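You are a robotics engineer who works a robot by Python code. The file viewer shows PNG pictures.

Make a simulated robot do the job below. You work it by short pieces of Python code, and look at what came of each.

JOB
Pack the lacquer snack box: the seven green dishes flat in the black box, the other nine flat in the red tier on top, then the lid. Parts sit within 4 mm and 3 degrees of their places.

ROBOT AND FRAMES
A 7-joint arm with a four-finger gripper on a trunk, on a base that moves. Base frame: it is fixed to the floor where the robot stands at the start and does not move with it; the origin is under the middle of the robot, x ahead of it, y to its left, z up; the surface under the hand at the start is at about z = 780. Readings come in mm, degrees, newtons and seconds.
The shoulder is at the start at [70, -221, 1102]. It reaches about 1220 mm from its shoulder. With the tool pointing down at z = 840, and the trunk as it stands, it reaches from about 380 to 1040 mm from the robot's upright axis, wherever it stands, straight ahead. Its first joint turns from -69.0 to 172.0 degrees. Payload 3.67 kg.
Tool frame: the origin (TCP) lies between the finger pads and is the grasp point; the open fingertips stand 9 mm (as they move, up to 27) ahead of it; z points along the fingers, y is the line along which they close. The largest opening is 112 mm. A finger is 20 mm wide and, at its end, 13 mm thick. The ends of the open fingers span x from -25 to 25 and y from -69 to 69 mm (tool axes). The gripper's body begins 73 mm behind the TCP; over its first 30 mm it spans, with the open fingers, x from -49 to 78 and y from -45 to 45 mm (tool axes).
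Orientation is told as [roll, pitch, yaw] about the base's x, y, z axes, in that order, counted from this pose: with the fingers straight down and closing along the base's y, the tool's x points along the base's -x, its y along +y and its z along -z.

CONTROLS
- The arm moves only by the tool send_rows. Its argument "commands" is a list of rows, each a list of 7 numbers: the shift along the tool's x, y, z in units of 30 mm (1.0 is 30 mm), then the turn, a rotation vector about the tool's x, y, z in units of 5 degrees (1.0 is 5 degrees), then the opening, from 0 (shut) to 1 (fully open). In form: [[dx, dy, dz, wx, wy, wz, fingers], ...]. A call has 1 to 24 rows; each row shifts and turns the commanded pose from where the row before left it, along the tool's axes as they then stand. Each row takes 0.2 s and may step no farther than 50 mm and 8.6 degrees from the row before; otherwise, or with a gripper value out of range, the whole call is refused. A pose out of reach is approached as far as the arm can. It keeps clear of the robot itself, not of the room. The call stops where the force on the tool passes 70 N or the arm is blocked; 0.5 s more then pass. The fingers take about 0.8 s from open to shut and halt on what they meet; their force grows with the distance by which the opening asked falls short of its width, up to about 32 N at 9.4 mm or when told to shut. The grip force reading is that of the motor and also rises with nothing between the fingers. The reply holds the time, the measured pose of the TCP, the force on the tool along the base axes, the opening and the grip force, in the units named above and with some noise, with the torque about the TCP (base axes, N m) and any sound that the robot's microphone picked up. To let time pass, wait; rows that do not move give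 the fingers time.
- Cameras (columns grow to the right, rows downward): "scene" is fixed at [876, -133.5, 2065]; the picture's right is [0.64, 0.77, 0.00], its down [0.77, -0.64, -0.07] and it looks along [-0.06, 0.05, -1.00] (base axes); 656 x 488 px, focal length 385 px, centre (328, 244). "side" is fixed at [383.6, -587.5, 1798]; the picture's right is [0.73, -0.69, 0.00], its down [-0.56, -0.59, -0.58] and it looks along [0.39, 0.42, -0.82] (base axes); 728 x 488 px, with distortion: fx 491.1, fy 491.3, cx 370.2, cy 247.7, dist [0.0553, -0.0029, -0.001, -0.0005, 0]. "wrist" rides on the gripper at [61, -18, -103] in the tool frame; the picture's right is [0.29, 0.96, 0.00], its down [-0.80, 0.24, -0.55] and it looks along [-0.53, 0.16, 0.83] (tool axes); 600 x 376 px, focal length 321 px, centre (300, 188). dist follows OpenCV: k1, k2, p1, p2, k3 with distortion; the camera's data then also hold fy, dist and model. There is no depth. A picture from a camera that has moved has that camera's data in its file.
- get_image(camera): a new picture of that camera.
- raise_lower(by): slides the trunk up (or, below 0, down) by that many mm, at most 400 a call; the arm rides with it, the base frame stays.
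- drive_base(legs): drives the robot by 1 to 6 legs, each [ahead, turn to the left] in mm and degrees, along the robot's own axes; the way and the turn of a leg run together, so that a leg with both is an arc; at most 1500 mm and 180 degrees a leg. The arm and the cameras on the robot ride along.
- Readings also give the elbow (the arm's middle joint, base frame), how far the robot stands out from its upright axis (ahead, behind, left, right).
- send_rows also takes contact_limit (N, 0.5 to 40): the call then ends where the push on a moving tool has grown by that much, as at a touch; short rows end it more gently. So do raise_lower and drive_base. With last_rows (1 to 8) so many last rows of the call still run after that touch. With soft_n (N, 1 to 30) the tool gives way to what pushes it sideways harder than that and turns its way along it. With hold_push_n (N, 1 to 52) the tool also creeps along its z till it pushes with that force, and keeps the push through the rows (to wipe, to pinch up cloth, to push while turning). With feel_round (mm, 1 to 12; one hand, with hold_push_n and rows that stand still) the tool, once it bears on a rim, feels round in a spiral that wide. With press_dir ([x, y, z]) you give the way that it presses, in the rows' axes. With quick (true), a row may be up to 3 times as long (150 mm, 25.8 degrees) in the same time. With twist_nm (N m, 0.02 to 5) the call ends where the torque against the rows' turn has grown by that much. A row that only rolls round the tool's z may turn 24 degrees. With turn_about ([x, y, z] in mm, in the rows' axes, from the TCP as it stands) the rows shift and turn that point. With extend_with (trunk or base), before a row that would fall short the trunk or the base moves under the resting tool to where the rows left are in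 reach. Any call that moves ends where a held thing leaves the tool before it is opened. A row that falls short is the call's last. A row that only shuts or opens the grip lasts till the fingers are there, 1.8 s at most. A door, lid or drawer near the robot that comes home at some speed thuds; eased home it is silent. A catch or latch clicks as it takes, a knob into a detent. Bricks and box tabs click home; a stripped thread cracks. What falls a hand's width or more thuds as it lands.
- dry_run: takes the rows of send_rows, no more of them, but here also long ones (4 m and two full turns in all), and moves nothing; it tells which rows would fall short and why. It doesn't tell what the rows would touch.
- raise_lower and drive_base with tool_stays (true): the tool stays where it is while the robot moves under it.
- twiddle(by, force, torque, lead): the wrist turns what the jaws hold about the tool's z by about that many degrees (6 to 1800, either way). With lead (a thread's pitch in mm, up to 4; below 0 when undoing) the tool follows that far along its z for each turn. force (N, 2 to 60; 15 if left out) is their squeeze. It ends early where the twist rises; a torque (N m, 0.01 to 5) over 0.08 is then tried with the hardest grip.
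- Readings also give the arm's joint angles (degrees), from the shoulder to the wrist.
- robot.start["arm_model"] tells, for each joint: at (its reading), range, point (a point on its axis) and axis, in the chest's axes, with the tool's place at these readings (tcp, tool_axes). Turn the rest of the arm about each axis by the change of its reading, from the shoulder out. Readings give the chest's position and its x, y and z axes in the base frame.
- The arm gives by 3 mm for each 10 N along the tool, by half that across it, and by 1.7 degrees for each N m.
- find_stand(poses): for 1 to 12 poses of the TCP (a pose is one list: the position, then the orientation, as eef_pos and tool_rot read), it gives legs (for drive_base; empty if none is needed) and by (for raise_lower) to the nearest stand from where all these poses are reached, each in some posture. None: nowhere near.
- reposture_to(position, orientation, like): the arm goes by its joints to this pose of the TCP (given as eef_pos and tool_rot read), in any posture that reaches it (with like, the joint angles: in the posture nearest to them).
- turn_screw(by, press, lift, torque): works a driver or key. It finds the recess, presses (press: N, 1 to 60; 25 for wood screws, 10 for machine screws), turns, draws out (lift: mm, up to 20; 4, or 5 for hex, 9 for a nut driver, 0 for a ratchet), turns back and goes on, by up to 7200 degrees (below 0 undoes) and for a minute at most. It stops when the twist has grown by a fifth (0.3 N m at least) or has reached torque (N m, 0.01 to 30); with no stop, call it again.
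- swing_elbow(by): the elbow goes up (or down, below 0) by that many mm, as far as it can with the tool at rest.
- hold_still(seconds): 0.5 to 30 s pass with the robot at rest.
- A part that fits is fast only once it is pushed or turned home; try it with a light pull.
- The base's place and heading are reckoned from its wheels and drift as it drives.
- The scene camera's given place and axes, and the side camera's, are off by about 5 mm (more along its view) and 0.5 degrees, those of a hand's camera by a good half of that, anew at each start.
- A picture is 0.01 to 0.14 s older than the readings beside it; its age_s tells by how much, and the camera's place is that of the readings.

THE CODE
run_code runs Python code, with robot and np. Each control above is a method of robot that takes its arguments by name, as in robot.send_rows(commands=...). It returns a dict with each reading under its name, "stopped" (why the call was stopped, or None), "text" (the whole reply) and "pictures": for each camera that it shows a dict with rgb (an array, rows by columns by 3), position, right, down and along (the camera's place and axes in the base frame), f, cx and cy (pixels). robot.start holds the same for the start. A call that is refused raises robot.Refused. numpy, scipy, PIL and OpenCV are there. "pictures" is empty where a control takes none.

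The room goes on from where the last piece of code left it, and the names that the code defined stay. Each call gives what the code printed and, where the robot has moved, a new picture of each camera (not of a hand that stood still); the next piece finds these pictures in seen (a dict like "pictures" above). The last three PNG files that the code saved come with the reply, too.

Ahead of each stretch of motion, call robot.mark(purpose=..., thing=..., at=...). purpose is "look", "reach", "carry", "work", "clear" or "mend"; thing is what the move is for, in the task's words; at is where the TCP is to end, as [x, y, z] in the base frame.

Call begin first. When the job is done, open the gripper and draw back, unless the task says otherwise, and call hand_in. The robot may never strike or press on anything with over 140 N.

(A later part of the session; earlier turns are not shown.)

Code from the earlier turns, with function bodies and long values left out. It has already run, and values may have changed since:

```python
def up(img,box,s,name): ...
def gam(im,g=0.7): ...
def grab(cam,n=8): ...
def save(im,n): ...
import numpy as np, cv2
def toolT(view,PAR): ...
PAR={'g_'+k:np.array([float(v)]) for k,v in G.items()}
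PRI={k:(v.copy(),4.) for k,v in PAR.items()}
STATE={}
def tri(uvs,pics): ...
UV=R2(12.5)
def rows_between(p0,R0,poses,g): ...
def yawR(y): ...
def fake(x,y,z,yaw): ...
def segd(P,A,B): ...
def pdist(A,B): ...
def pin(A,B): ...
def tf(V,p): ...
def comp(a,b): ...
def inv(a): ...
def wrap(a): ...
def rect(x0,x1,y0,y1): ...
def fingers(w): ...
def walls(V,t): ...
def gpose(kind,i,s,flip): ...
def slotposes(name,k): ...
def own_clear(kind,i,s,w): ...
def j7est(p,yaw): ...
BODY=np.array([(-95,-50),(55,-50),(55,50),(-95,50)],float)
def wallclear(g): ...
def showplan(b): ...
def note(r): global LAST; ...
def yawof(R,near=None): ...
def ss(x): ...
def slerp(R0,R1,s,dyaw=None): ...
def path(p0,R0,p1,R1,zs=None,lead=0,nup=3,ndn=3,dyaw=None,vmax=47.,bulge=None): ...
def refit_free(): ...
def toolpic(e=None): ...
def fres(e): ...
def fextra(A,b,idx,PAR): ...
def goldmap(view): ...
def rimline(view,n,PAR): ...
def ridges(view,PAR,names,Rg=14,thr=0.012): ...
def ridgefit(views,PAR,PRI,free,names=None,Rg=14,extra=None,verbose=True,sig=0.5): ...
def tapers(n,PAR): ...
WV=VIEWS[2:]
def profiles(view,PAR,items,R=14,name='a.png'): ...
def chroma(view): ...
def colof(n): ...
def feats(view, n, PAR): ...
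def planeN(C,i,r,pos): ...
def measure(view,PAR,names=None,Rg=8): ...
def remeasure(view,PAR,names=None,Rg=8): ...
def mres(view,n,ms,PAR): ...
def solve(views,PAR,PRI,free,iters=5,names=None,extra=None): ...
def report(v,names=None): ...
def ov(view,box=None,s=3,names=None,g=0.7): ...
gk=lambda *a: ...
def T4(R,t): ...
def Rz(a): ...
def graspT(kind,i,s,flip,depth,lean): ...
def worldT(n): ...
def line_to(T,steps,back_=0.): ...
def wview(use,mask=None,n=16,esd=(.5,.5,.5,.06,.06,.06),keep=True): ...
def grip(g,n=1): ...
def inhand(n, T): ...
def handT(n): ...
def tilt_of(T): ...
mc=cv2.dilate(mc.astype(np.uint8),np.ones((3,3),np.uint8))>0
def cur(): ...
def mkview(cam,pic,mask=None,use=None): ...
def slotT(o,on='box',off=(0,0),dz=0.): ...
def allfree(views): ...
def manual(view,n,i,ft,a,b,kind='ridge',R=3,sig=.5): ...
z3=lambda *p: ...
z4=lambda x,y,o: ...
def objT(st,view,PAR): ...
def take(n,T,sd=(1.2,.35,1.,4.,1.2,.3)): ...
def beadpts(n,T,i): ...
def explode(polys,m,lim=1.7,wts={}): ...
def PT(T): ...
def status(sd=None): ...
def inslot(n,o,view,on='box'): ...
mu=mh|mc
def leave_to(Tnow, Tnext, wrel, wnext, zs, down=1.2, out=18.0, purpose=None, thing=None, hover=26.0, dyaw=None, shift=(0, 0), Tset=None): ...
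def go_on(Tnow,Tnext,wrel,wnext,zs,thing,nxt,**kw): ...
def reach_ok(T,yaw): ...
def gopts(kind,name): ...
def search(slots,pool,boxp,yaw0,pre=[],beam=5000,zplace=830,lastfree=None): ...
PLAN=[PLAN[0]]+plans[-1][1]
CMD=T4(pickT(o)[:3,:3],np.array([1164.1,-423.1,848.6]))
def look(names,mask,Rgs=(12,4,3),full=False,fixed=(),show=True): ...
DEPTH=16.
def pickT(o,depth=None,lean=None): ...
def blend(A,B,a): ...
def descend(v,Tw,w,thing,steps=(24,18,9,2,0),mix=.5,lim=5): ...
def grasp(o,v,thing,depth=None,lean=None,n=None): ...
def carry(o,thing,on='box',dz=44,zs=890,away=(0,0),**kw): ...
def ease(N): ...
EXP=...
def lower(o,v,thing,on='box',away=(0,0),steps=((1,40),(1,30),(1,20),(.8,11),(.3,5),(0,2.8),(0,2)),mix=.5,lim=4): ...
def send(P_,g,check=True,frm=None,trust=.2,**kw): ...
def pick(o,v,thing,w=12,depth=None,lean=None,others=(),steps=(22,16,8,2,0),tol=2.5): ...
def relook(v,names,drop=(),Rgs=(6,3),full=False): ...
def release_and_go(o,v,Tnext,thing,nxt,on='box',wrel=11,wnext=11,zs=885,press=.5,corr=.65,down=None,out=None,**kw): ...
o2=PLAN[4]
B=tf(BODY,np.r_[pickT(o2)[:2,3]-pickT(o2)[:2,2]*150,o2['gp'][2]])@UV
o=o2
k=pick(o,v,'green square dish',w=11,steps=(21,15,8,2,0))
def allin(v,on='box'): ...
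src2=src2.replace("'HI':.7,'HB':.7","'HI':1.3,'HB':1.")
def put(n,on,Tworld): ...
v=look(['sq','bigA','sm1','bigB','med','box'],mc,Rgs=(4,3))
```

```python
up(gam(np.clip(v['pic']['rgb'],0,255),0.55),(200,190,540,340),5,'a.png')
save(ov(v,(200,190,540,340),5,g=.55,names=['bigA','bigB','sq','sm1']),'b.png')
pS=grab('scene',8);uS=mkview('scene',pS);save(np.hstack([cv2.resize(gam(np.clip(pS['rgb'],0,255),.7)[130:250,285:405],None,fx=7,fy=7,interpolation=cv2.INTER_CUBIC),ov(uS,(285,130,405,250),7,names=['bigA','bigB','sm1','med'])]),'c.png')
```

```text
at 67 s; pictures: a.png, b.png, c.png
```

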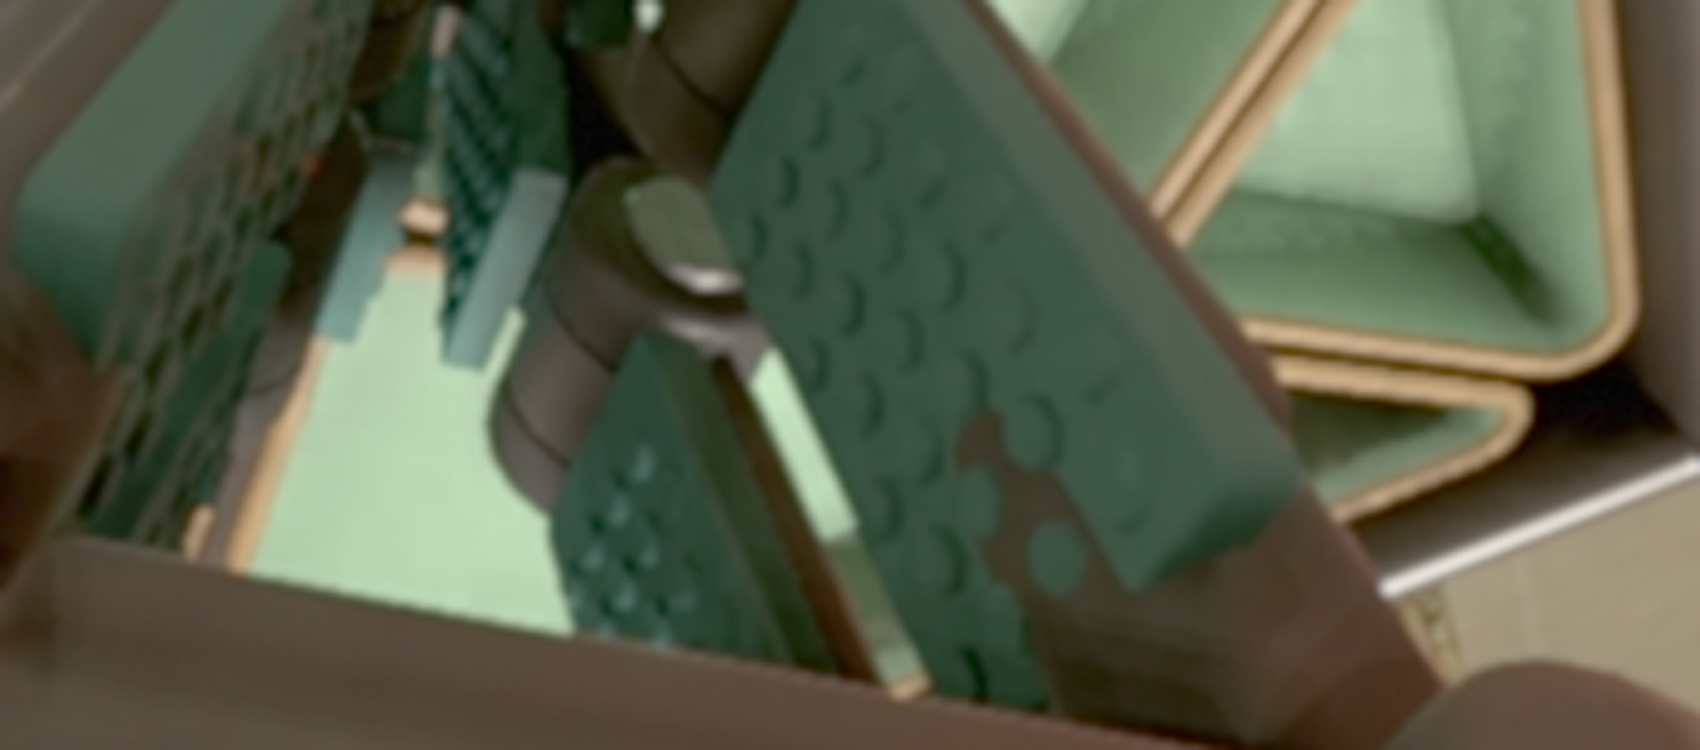

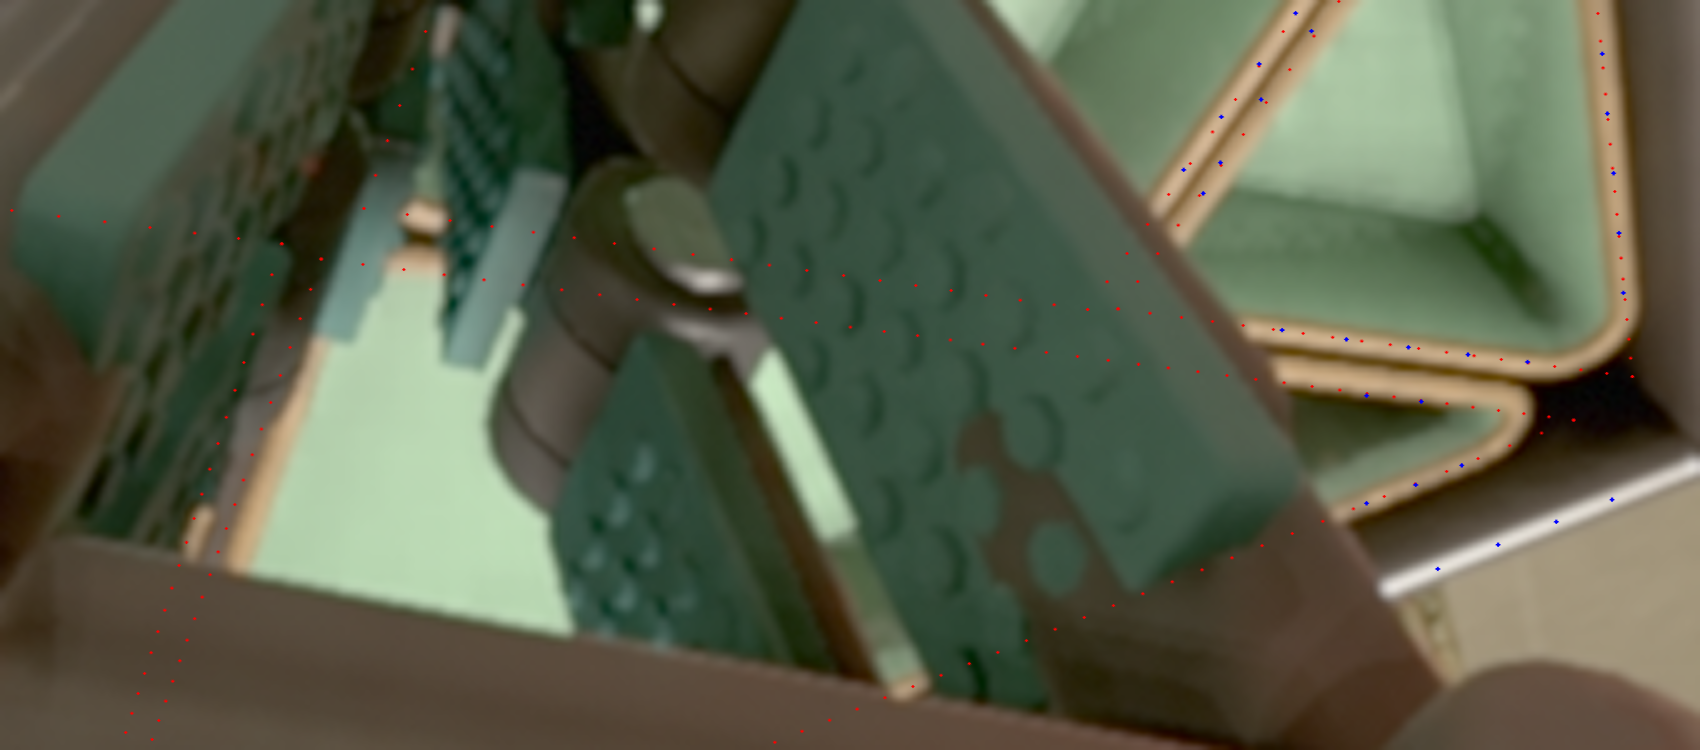

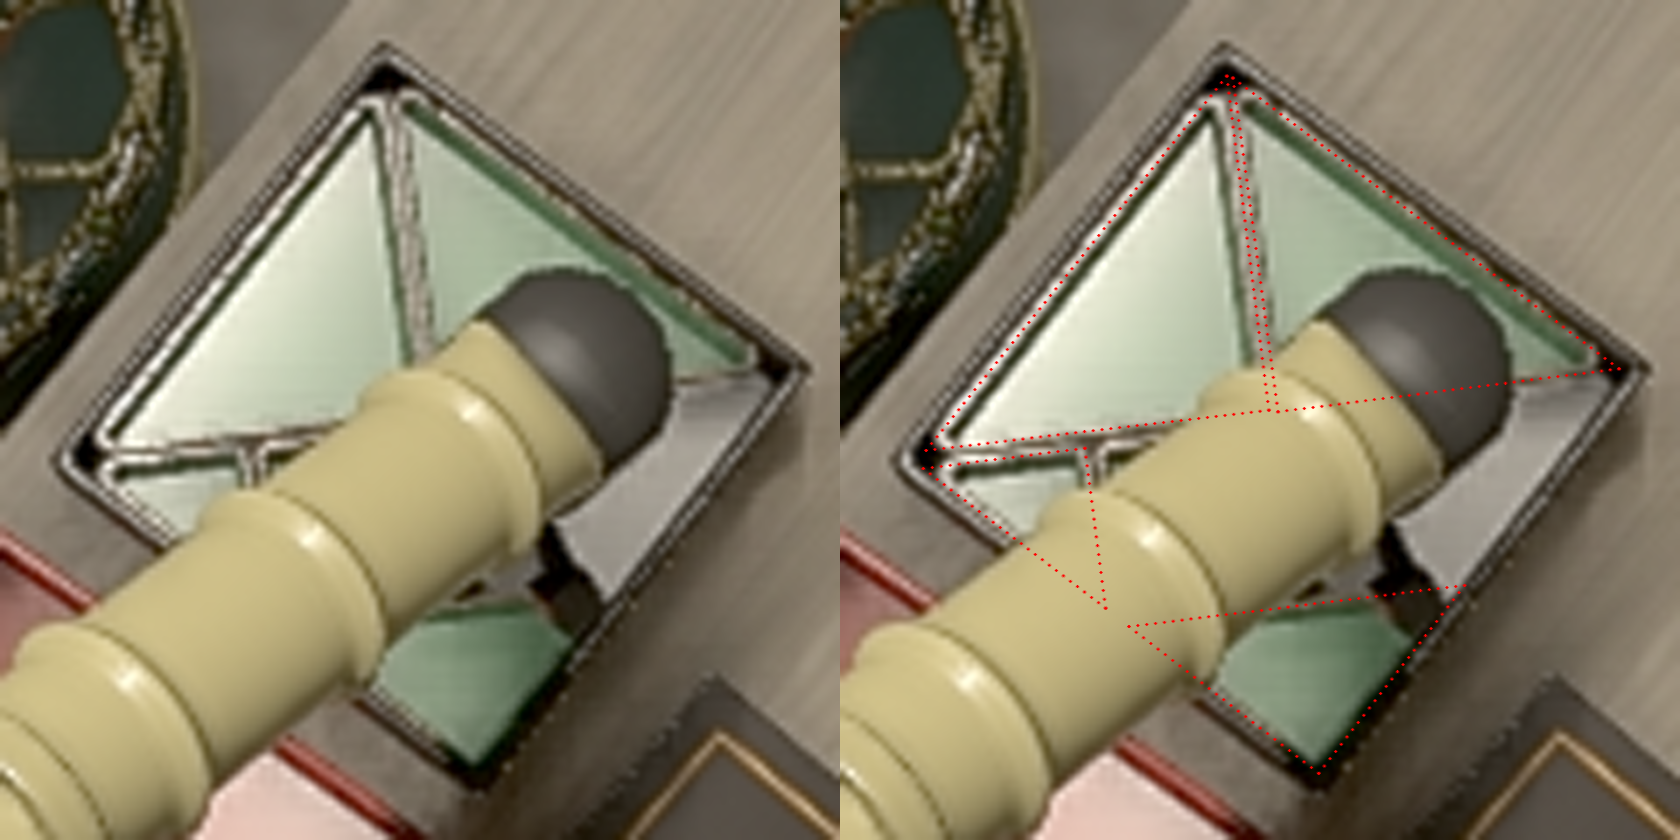

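```python
src2=src2.replace("cst=cst+low+(1-Wt).sum(1)*.0012","if view['state'][n][1]!='table' and view['cam']=='wrist':\n                        Lm=Y[...,2]/max(Y[...,2].max(),60.);Wl=Wt*(np.abs(x)<h_+2.2);Al=np.einsum('cx,xa,xb->cab',Wl,B,B)+np.eye(B.shape[1])*.01;Cl=np.linalg.solve(Al,np.einsum('cx,xa,cx->ca',Wl,B,Lm)[...,None])[...,0];cst=cst+.45*(Wl*(Lm-Cl@B.T)**2).sum(1)\n                    cst=cst+low+(1-Wt).sum(1)*.0012")
exec(src2)
PAR[STATE['bigA'][0]][:]=PRI[STATE['bigA'][0]][0]
relook(v,v['use'],[('sq',1,'rim')],Rgs=(3,3));allin(v);save(ov(v,(380,60,600,320),5,g=.55,names=['bigA','bigB','sq','sm1','med']),'b.png')
o2=PLAN[5];print(own_clear('small',0,0,9),own_clear('small',0,0,11))
r=release_and_go(o,v,pickT(o2,depth=14.5),'green square dish','small green triangle dish',wrel=9.5,wnext=9.5,hover=26)
o=o2;v=look(['sm2','oct','par'],mu,full=True);save(ov(v,g=.55),'a.png')
print((np.linalg.inv(T4(*toolT(v,PAR)))@pickT(o,depth=14.5))[:3].round(3))
```

```text
wrist bigA.0(0.0,0.1) sm1.0(0.1,0.5) sm1.2(0.3,-0.0) bigB.0(-0.1) bigB.2(-0.1,0.2) box.0OT(0.2,0.8) box.0HI(-2.3,-1.4) box.3HI(0.2,0.2)
e [-0.42 -0.61  0.73 -0.04  0.01 -0.04]
bigB off [-0.42  1.48] yaw 0.16 z 8.44 tilt [-0.  0.] want [-0.3  1. ]
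med off [0.4  0.34] yaw -0.13 z 8.44 tilt [-0.  0.] want [ 0.9 -0.9]
sm1 off [-0.5   0.35] yaw 0.15 z 8.44 tilt [-0.  0.] want [-0.7 -0.9]
bigA off [-0.13  0.48] yaw 0.04 z 8.44 tilt [-0.  0.] want [-0.7  0.1]
sq off [ 0.44 -0.4 ] yaw 0.24 z 10.36 tilt [-0.09 -0.22] want [0. 0.]
6.4674781144636695 5.760371333277123
shift [-0.33  0.19] turn -0.15 down 2.42
t 68.4 stop None eef [742.5, 73.5, 844.8] [8.7, 0.3, 147.7] | via cam [742.  74. 845.] [  8.75   0.3  147.54] | F [-0.1, -0.4, -0.1] T [-0.01, -0.02, -0.01] w 10.0 g 0.0 J [118.0, 29.6, 52.7, 120.1, -73.1, -67.0, -57.9]
   err [-0.6 -1.4  0.2] [ 0.09 -0.1  -0.25] elbow uv [ 649. -469.] 1303.1
rows 14
t 71.7 stop None eef [1029.3, 391.5, 844.9] [8.7, -0.2, 110.4] | via cam [1026.2  391.4  845.6] [  8.81  -0.23 110.37] | F [0.0, 0.3, -0.2] T [0.04, -0.01, 0.0] w 10.0 g 0.0 J [96.4, -10.8, 58.4, 32.3, -53.8, -86.2, -60.1]
   err [ 0.1 -0.6  0.5] [0.11 0.37 0.32] elbow uv [ 732. -105.] 1141.0
{'L': 242.64, 'c': 1.06, 'Ro': 45.27, 'c2': 0.14, 'L2': 238.89, 'H': 24.69, 'W': 254.2, 'tb': 5.33, 'Hb': 41.13, 'flb': 8.33, 'Hr': 46.46, 'Hl': 7.49, 'Wl': 253.87, 'z0': 782.34, 'tpo': 3.14, 'bpi': 1.78, 'footb': -0.33, 'flv': -2.43} cam [-1.76  0.58  1.71  0.29  0.13 -0.23 -0.27]
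wrist sm2.0(-0.1,0.1) sm2.0OB(1.2,-0.2) oct.0(0.0,0.1) oct.0OB(-2.0,-2.2) oct.1(0.3,-0.4) oct.1OB(0.1,0.3) oct.2(0.5,0.4) oct.3(-0.2,-0.3) oct.7(0.3,0.6) oct.7OB(-0.1,-1.0) par.0(0.5,0.7) par.1(0.3,-0.0) par.1OB(0.0,-0.7)
e [ 0.37  0.37 -0.15  0.06  0.03  0.03] {'sm2': ([1005.85, 383.67, 110.99], [0.42, 0.59, 0.63]), 'oct': ([888.24, 296.43, -3.7], [0.29, 0.28, 0.56]), 'par': ([841.88, 450.52, -73.47], [0.28, 0.29, 0.14])}
[[ 1.0000e+00  9.0000e-03  7.0000e-03 -1.9900e-01]
 [-9.0000e-03  1.0000e+00 -6.0000e-03  1.2500e-01]
 [-7.0000e-03  6.0000e-03  1.0000e+00  2.6199e+01]]
at 72 s; pictures: scene, wrist, side, b.png, a.png
```

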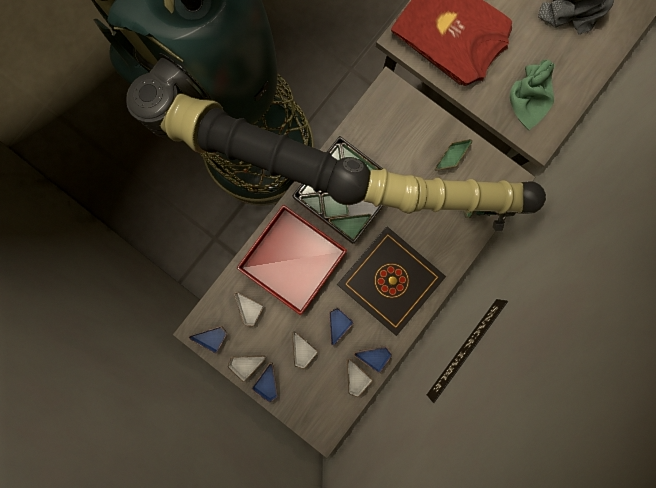

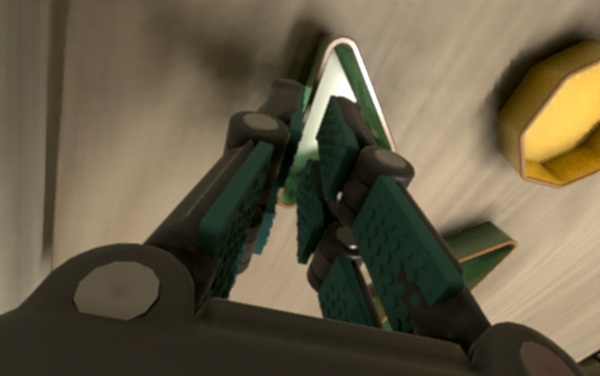

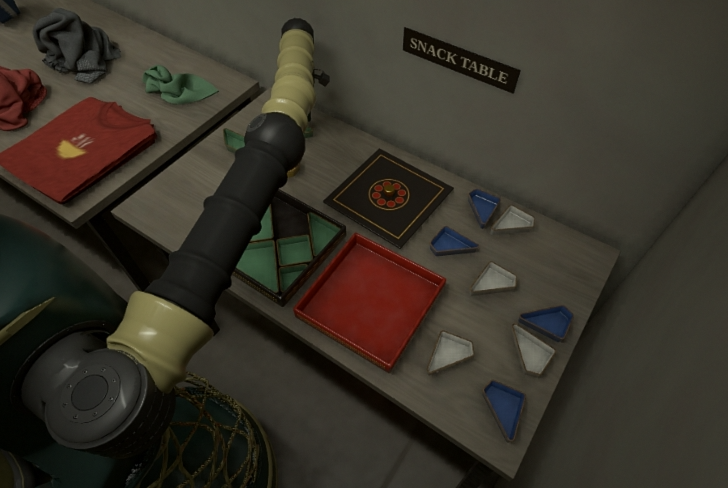

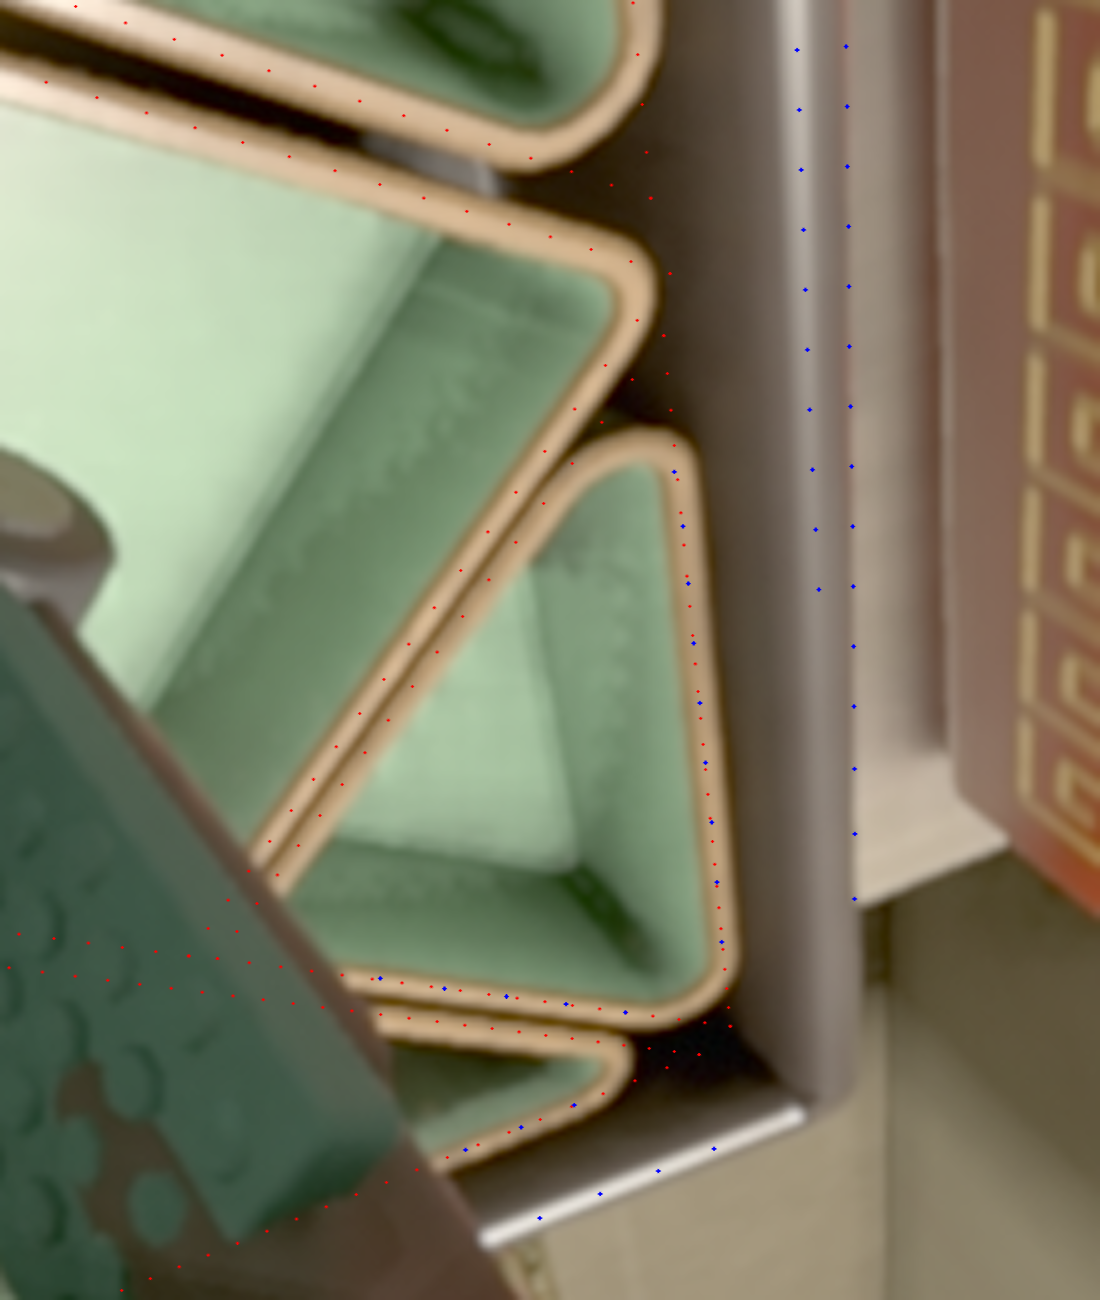

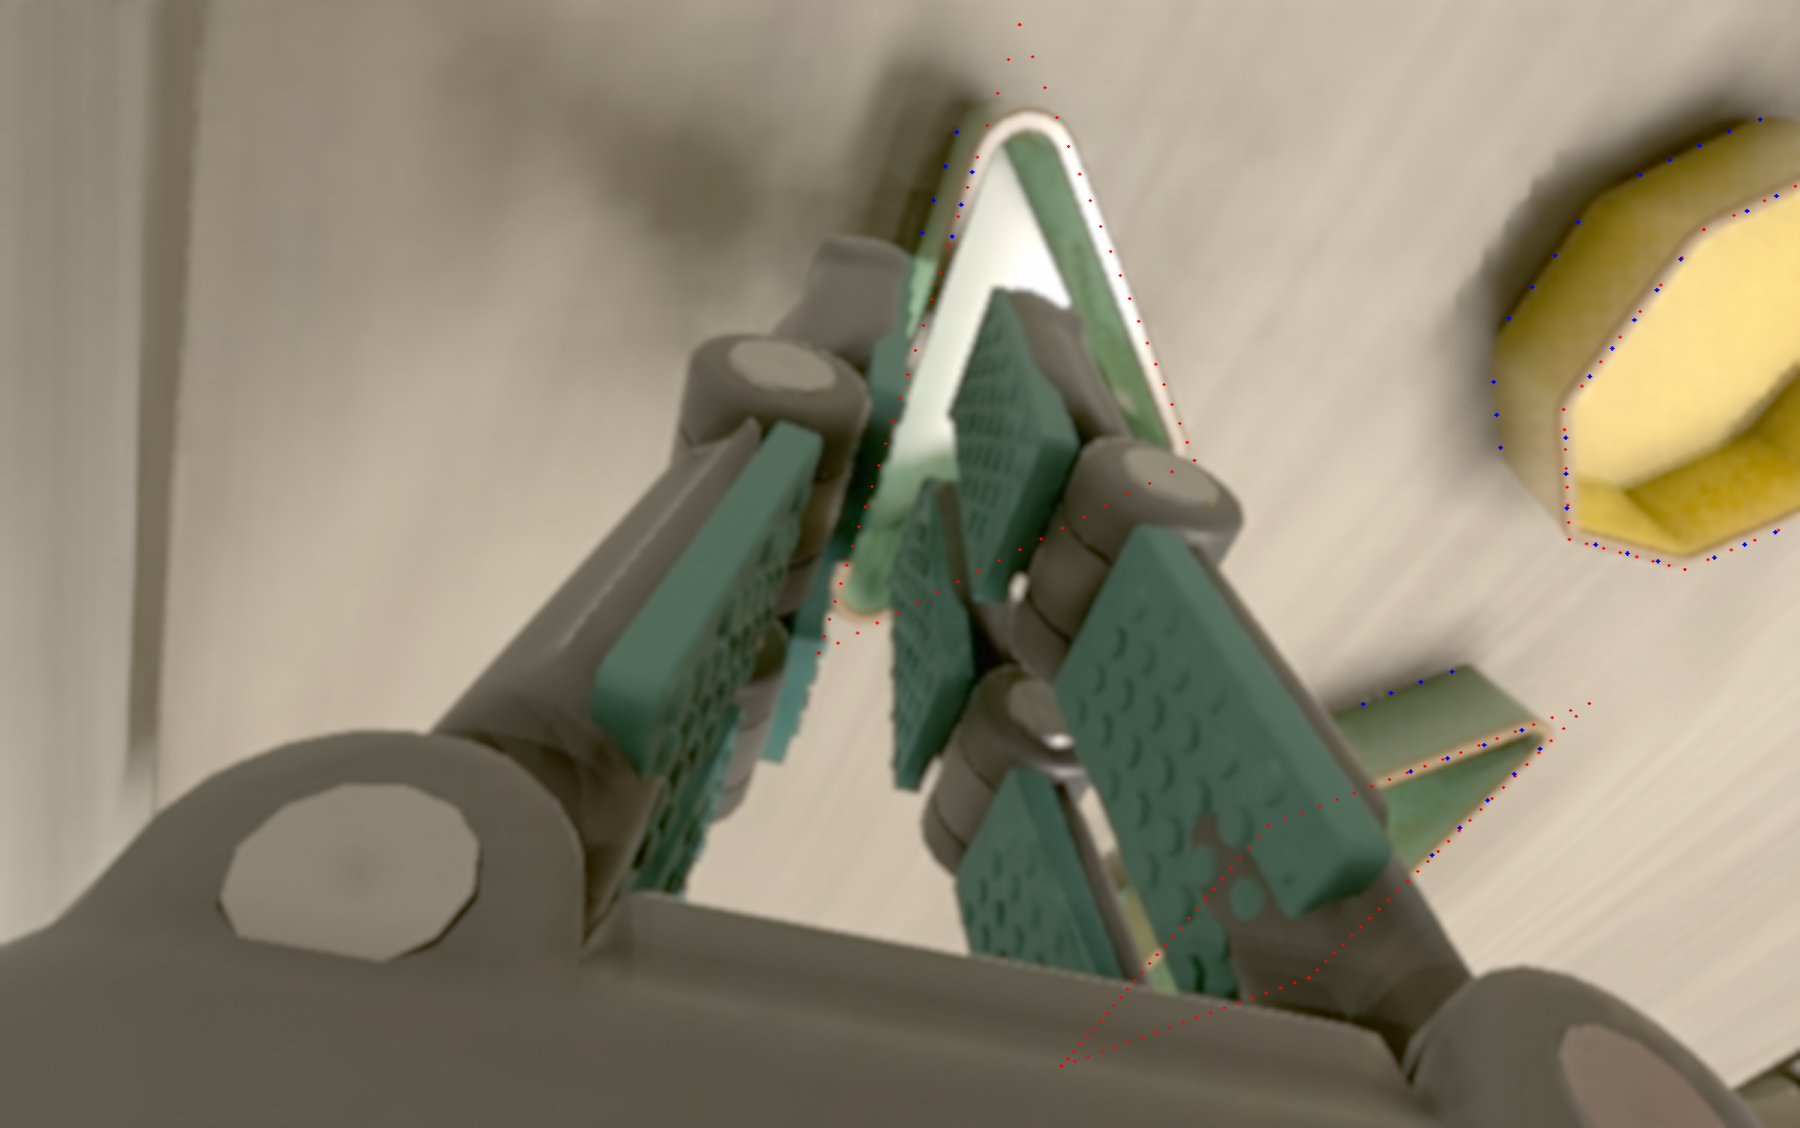

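```python
src2=src2.replace("if ft=='rim' and c_[k]>np.log(.35): continue\n","if ft=='rim' and c_[k]>np.log(.35 if view['state'][n][1]=='table' else .8): continue\n");exec(src2)
manual(v,'sm2',1,'rim',z3(1080,178),z3(1165,395),R=3,sig=.6);relook(v,v['use'],Rgs=(3,))
k=pick(o,v,'small green triangle dish',w=9.5,depth=14.5,others=('oct',),steps=(21,15,8,2,0))
if k:
    r=carry(o,'small green triangle dish',away=(1.3,0),dz=40,zs=888)
    v=look(['sm2','sq','bigA','sm1','bigB','med','box'],mc,Rgs=(5,3),full=True);allin(v);save(ov(v,g=.55),'a.png')
```

```text
wrist sm2.1(87.3,38.1) sm2.0(-0.1,0.1) sm2.0OB(1.1,-0.2) oct.0(0.0,0.1) oct.0OB(-1.9,-2.2) oct.1(0.3,-0.4) oct.1OB(0.1,0.3) oct.2(0.5,0.4) oct.3(-0.2,-0.3) oct.7(0.3,0.6) oct.7OB(-0.8,-1.0) par.0(0.5,0.6) par.1(0.3,-0.0) par.1OB(-0.1,-0.7)
e [ 0.37  0.37 -0.15  0.06  0.03  0.03]
t 73.2 stop None eef [1024.1, 390.4, 819.3] [8.4, 0.3, 111.0] | via cam [1023.9  391.   819.4] [  8.39   0.2  110.91] | F [-0.1, 0.2, -0.1] T [0.01, 0.0, 0.02] w 10.0 g 0.0 J [95.5, -10.6, 57.3, 33.8, -54.2, -84.1, -59.7]
   err [ 0.  -0.   0.3] [-0.07  0.01  0.05] elbow uv [ 732. -111.] 1129.4
wrist sm2.0(-0.2,1.6) sm2.0OB(0.8,0.2) oct.0(-0.1,-0.0) oct.0OB(-1.9,-2.7) oct.1(0.1,-0.1) oct.1OB(-0.0,0.3) oct.2(-0.1,-0.1) oct.7OB(-0.5,-0.9)
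e [ 0.5   0.23  0.71 -0.02  0.02  0.  ] {'sm2': ([1005.78, 383.62, 111.06], [0.28, 0.48, 0.5]), 'oct': ([888.27, 296.44, -3.77], [0.1, 0.09, 0.41])}
left over [0.07 0.41 0.9 ]
t 73.8 stop None eef [1023.5, 389.7, 819.8] [8.4, 0.3, 110.9] | via cam [1024.2  390.6  820.4] [  8.49   0.23 110.94] | F [0.4, 0.6, -0.4] T [0.01, -0.01, 0.01] w 3.0 g 28.9 J [95.6, -10.4, 57.3, 34.2, -54.2, -84.0, -59.6]
   > mean force: [-0.01, 0.41, 0.25]
rows 14
t 77.0 stop None eef [766.6, 109.5, 867.7] [8.6, -0.1, 102.9] | via cam [765.7 108.  868.7] [ 8.6500e+00 -7.0000e-02  1.0279e+02] | F [-1.1, 0.3, -0.9] T [-0.02, 0.0, -0.03] w 3.0 g 28.4 J [121.1, 27.0, 50.5, 114.6, -62.4, -61.4, -22.1]
   err [ 0.7 -0.1 -0.3] [0.04 0.16 0.32] elbow uv [ 650. -448.] 1327.8
{'L': 242.57, 'c': 1.08, 'Ro': 45.28, 'c2': 0.14, 'L2': 238.94, 'H': 24.79, 'W': 254.64, 'tb': 5.29, 'Hb': 41.04, 'flb': 8.3, 'Hr': 46.07, 'Hl': 7.49, 'Wl': 253.88, 'z0': 782.21, 'tpo': 3.19, 'bpi': 1.79, 'footb': -0.35, 'flv': -2.7} cam [-1.77  0.6   1.71  0.28  0.14 -0.23 -0.23]
wrist sm2.2(0.2,-0.0) sq.2(-0.1,0.2) sq.3(-0.1,0.1) bigA.0(0.1,0.1) bigA.1(1.1,0.8) bigA.2(0.3,-0.3) sm1.1(-0.8,0.2) sm1.2(-0.1,-0.2) med.0(0.6,0.2) med.2(0.2,0.8) box.1OT(-1.3,-0.6) box.3HI(-0.7,-0.4)
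e [-0.98 -0.08  0.42 -0.01 -0.    0.05] {'sm2': ([-0.52, -0.14, 0.1, 1.03, -0.04, 0.07], [0.34, 0.27, 0.79, 2.27, 0.8, 0.28]), 'sq': ([719.69, 36.06, 58.09], [0.27, 0.28, 0.32]), 'bigA': ([626.34, 78.58, -77.69], [0.28, 0.3, 0.17]), 'sm1': ([667.37, -16.28, 12.63], [0.25, 0.24, 0.15]), 'bigB': ([687.33, 175.62, -167.34], [0.22, 0.26, 0.1]), 'med': ([801.9, 33.94, -122.69], [0.22, 0.25, 0.1]), 'box': ([705.67, 95.42, 12.47], [0.21, 0.18, 0.07])}
bigB off [-0.58  1.42] yaw 0.19 z 8.3 tilt [-0.  0.] want [-0.3  1. ]
med off [-0.17  0.04] yaw -0.16 z 8.3 tilt [-0.  0.] want [ 0.9 -0.9]
sm1 off [-0.88  0.28] yaw 0.16 z 8.3 tilt [-0.  0.] want [-0.7 -0.9]
bigA off [-0.24  0.7 ] yaw -0.16 z 8.3 tilt [-0.  0.] want [-0.7  0.1]
sq off [ 0.87 -0.34] yaw 0.61 z 8.3 tilt [-0.  0.] want [0. 0.]
sm2 off [1.21 0.52] yaw 0.28 z 48.24 tilt [ 0.1  -0.88] want [0.  0.2]
at 77 s; pictures: scene, wrist, side, a.png
```

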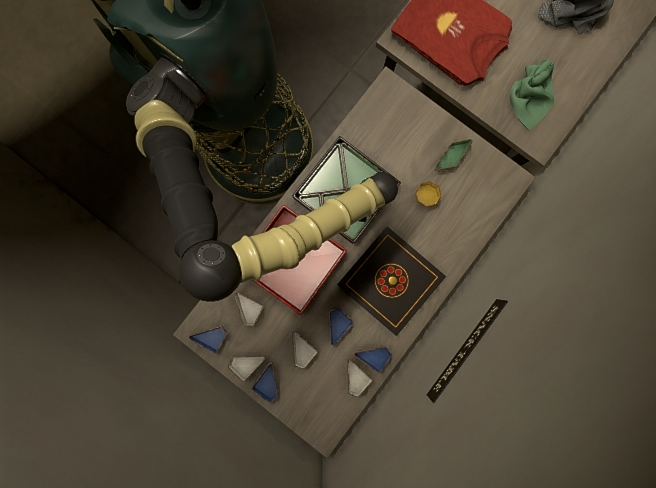

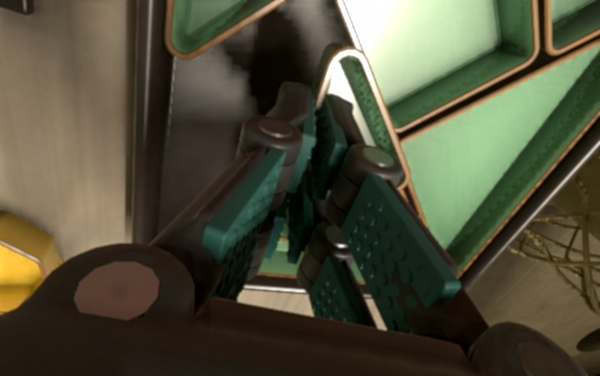

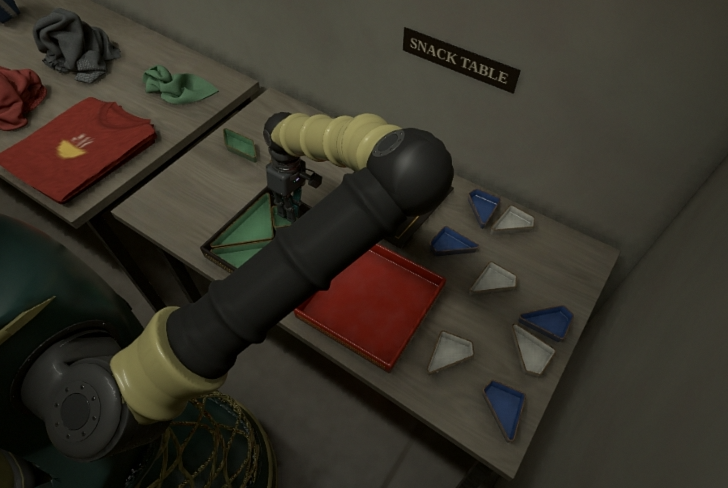

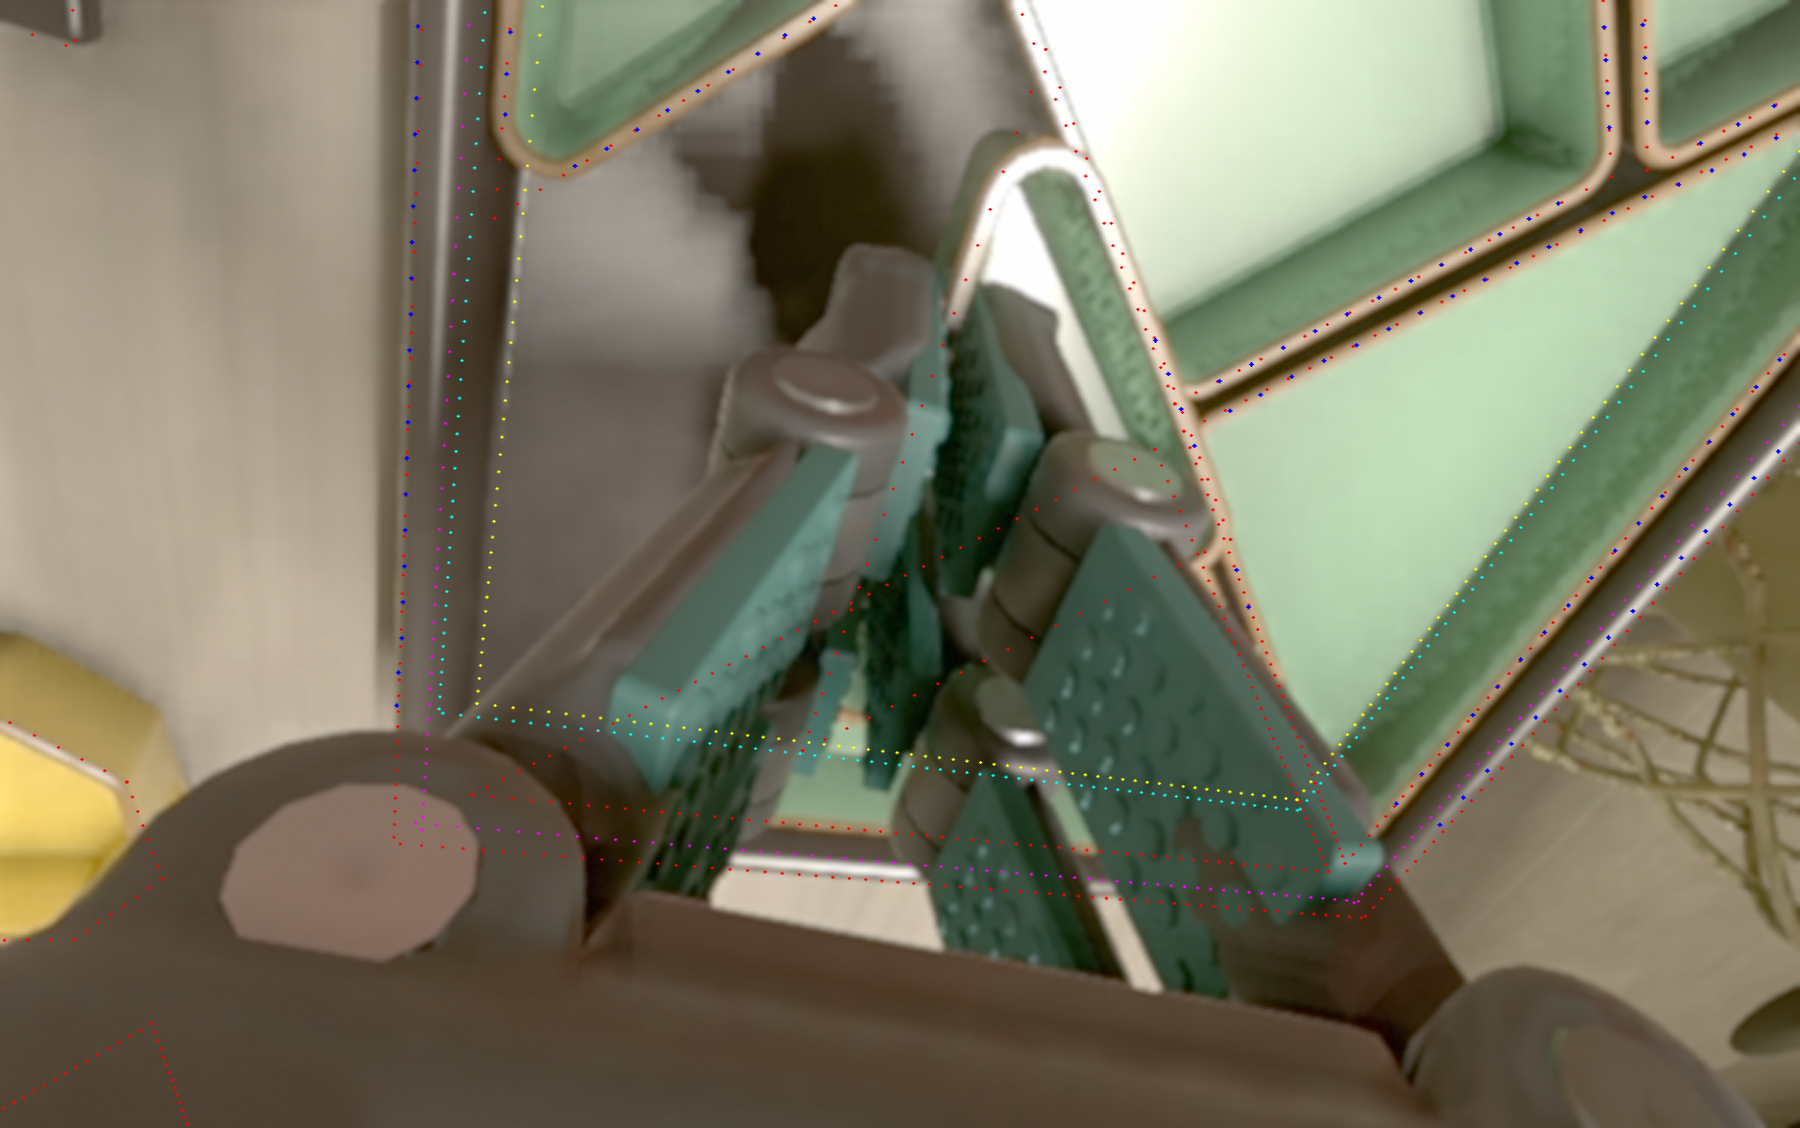

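```python
for u in WV: u['M']=[m for m in u['M'] if not(m.get('man') and m['n']=='sm2')]
EXP['s2']=np.array([0.,.5])
r=lower(o,v,'small green triangle dish',away=(1.2,0),steps=((1,35),(1,27),(1,19),(.8,11),(.3,5.5),(0,3),(0,1.8)))
take('sm2',handT('sm2'),sd=(.3,.2,.4,.7,.5,.2))
v=look(['sm2','sq','bigA','sm1','bigB','med','box'],mc,Rgs=(4,3));allin(v);save(ov(v,g=.55),'a.png')
```

```text
t 79.2 stop None eef [765.6, 108.2, 830.6] [9.3, -0.2, 102.3] | via cam [765.  108.8 829.3] [  9.39  -0.11 102.22] | F [-1.1, 0.3, -0.4] T [0.02, -0.01, 0.02] w 3.0 g 28.9 J [117.9, 26.2, 49.3, 113.9, -64.6, -59.2, -21.1]
   err [ 0.5 -0.1 -0.1] [ 0.18 -0.05 -0.19] elbow uv [ 664. -444.] 1304.4
wrist sq.1(0.5,0.1) sq.2(-0.3,0.3) bigA.0(0.4,-0.1) bigA.1(-0.4,0.3) bigA.2(-0.7,-0.1) bigB.1(1.9) med.0(0.5,0.0) med.2(0.3,0.5) box.1OT(-1.4,0.3) box.1HI(-2.2,-1.7) box.3OT(0.3,-2.2) box.3HI(0.9,0.6)
e [-0.12  0.38 -0.09 -0.   -0.01  0.06] {'sm2': ([0.0, 0.0, 0.0, 0.0, 0.0, 0.0], [0.3, 0.2, 0.4, 0.7, 0.5, 0.2]), 'sq': ([719.41, 35.65, 57.74], [0.12, 0.12, 0.21]), 'bigA': ([626.43, 78.95, -77.67], [0.1, 0.14, 0.11]), 'sm1': ([667.37, -16.28, 12.63], [0.07, 0.05, 0.13]), 'bigB': ([687.34, 175.63, -167.33], [0.06, 0.04, 0.06]), 'med': ([801.85, 33.9, -122.68], [0.05, 0.08, 0.05]), 'box': ([705.7, 95.42, 12.48], [0.05, 0.05, 0.03])}
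bigB off [-0.59  1.42] yaw 0.19 z 8.3 tilt [-0.  0.] want [-0.3  1. ]
med off [-0.27 -0.  ] yaw -0.17 z 8.3 tilt [-0.  0.] want [ 0.9 -0.9]
sm1 off [-0.93  0.3 ] yaw 0.15 z 8.3 tilt [-0.  0.] want [-0.7 -0.9]
bigA off [-0.1   1.05] yaw -0.16 z 8.3 tilt [-0.  0.] want [-0.7  0.1]
sq off [ 0.47 -0.69] yaw 0.26 z 8.3 tilt [-0.  0.] want [0. 0.]
sm2 off [0.73 0.9 ] yaw -0.29 z 9.77 tilt [ 0.13 -0.15] want [0.  0.5]
at 79 s; pictures: scene, wrist, side, a.png
```

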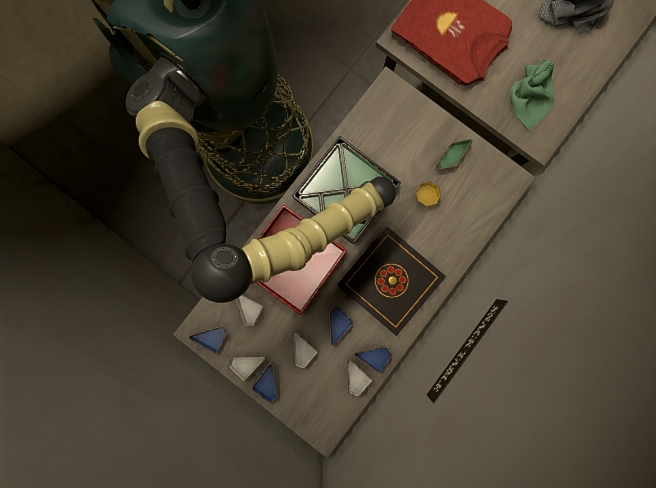

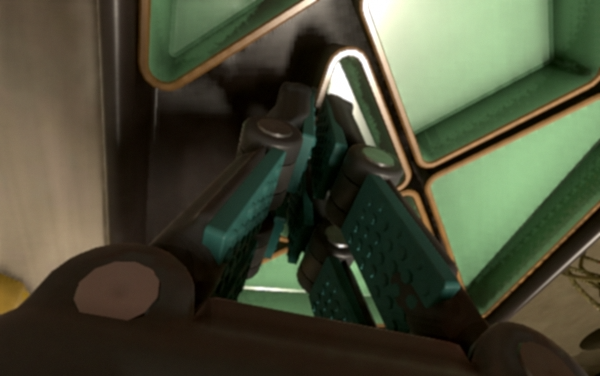

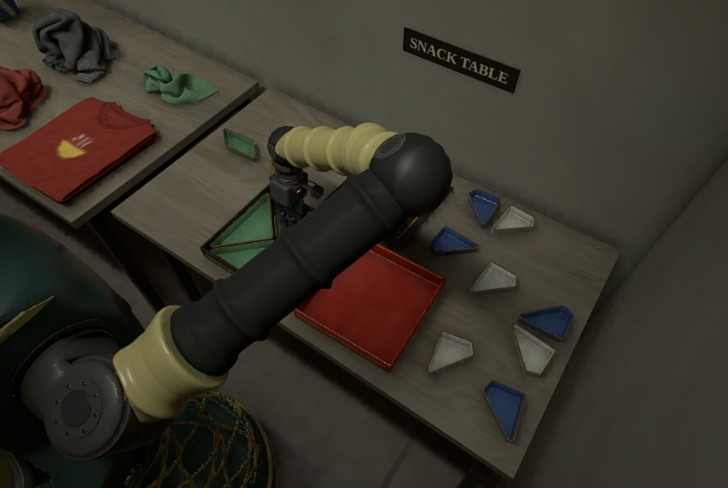

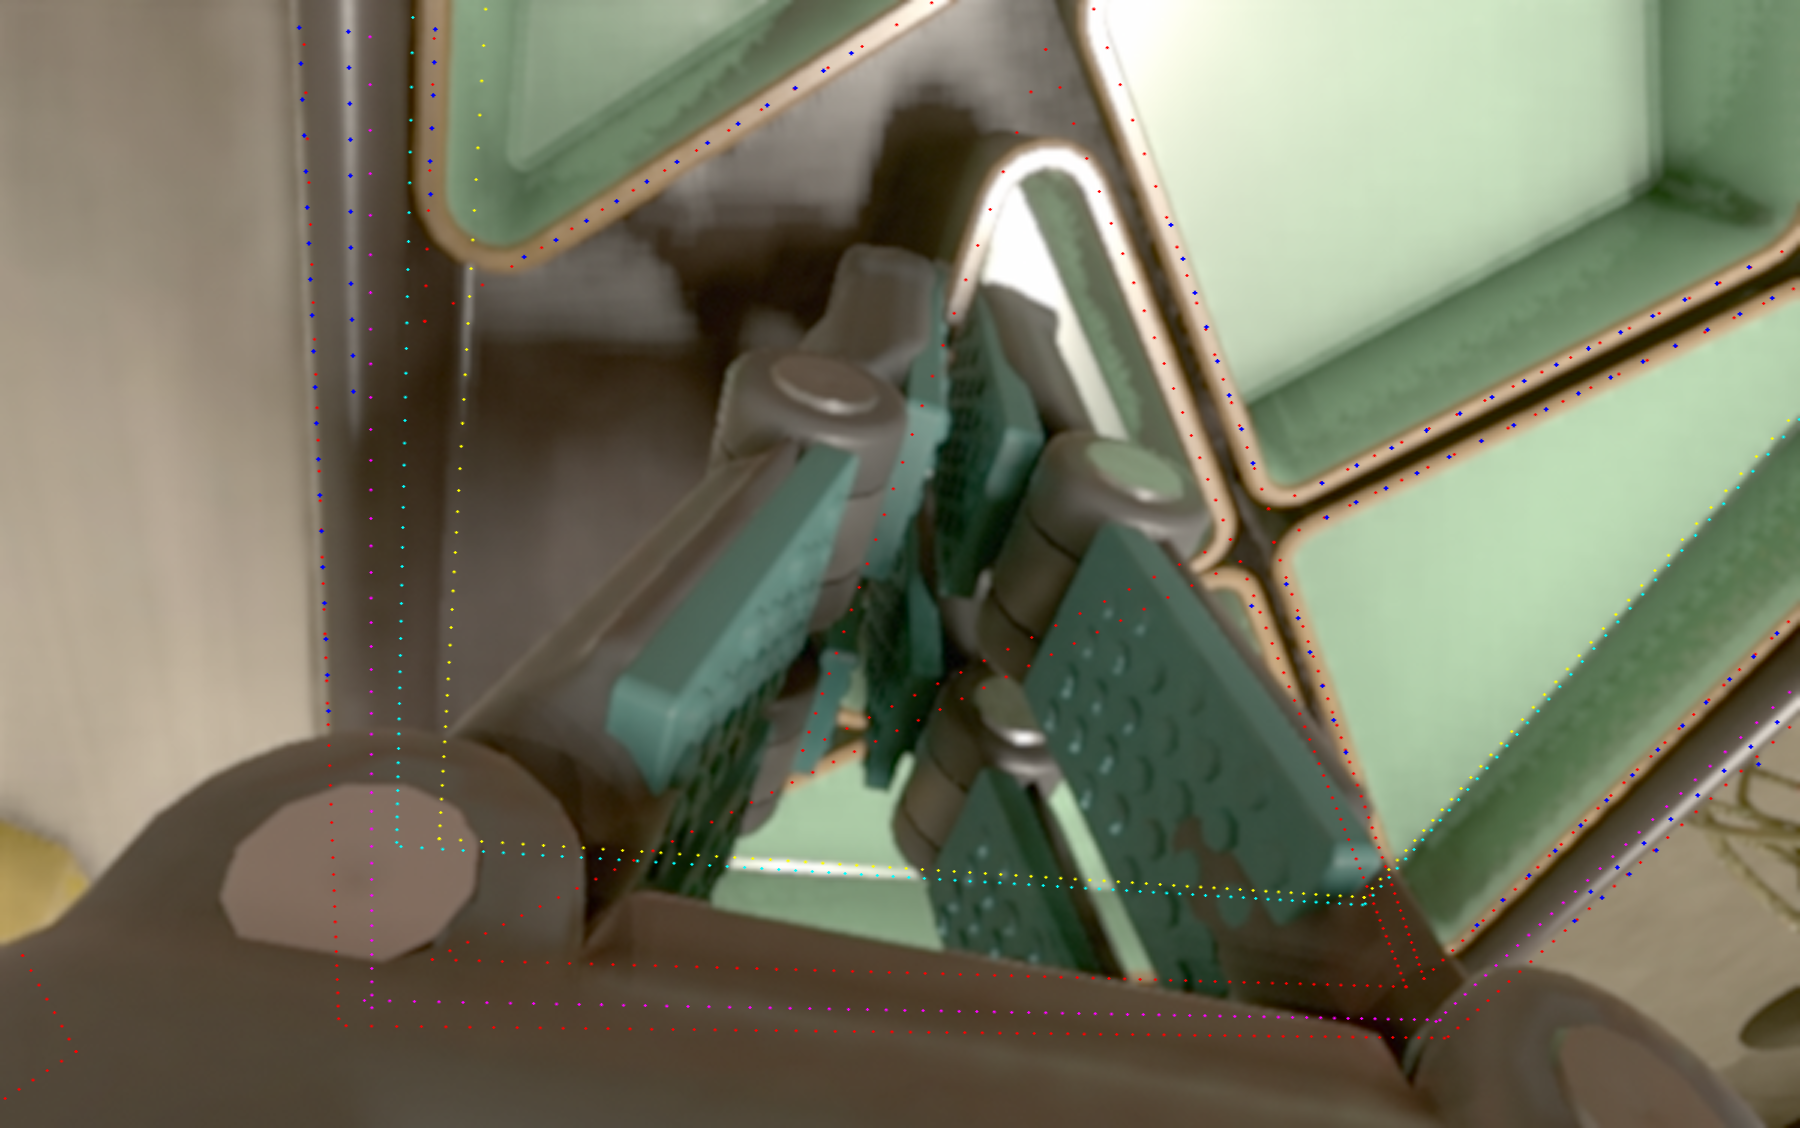

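```python
EXP['s2']=np.array([-.2,.2])
o2=PLAN[6]
r=release_and_go(o,v,pickT(o2,depth=8),'small green triangle dish','green parallelogram dish',wrel=9.5,wnext=9.5,hover=21,corr=.9,zs=880)
o=o2;v=look(['par','oct'],mu,full=False);save(ov(v,g=.55),'a.png')
print((np.linalg.inv(T4(*toolT(v,PAR)))@pickT(o,depth=8))[:3].round(3))
```

```text
shift [-0.68 -0.8 ] turn 0.26 down 1.96
t 80.2 stop None eef [767.5, 107.6, 848.8] [9.2, -0.2, 102.9] | via cam [767.2 108.6 848.4] [  9.4   -0.25 102.8 ] | F [0.8, -0.2, 0.1] T [-0.03, -0.01, -0.01] w 10.1 g 0.0 J [119.3, 26.6, 49.8, 113.8, -63.2, -60.3, -22.4]
   err [-0.1 -0.5  0.8] [0.28 0.01 0.17] elbow uv [ 657. -442.] 1316.3
rows 11
t 82.8 stop None eef [815.1, 427.0, 846.8] [-8.3, 0.2, 106.7] | via cam [814.7 426.6 846.3] [-8.2500e+00  2.0000e-02  1.0662e+02] | F [0.2, 0.5, 0.5] T [0.0, -0.03, 0.01] w 10.1 g 0.2 J [113.7, -4.8, 56.0, 84.7, -68.1, -57.5, -15.5]
   err [ 1.1 -0.1  0.1] [-0.09  0.23  0.1 ] elbow uv [ 708. -162.] 1288.1
wrist par.0(-0.1,0.8) par.1(0.8,0.0) par.2(0.1,0.5)
e [-0.68 -0.02 -0.15  0.    0.01 -0.  ] {'par': ([841.88, 450.59, -73.46], [0.06, 0.12, 0.07]), 'oct': ([888.2, 296.52, -3.77], [0.08, 0.07, 0.41])}
[[ 1.0000e+00 -1.0000e-03 -0.0000e+00 -2.2800e-01]
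 [ 1.0000e-03  1.0000e+00 -4.0000e-03  2.6400e-01]
 [ 0.0000e+00  4.0000e-03  1.0000e+00  2.0867e+01]]
at 83 s; pictures: scene, wrist, side, a.png
```

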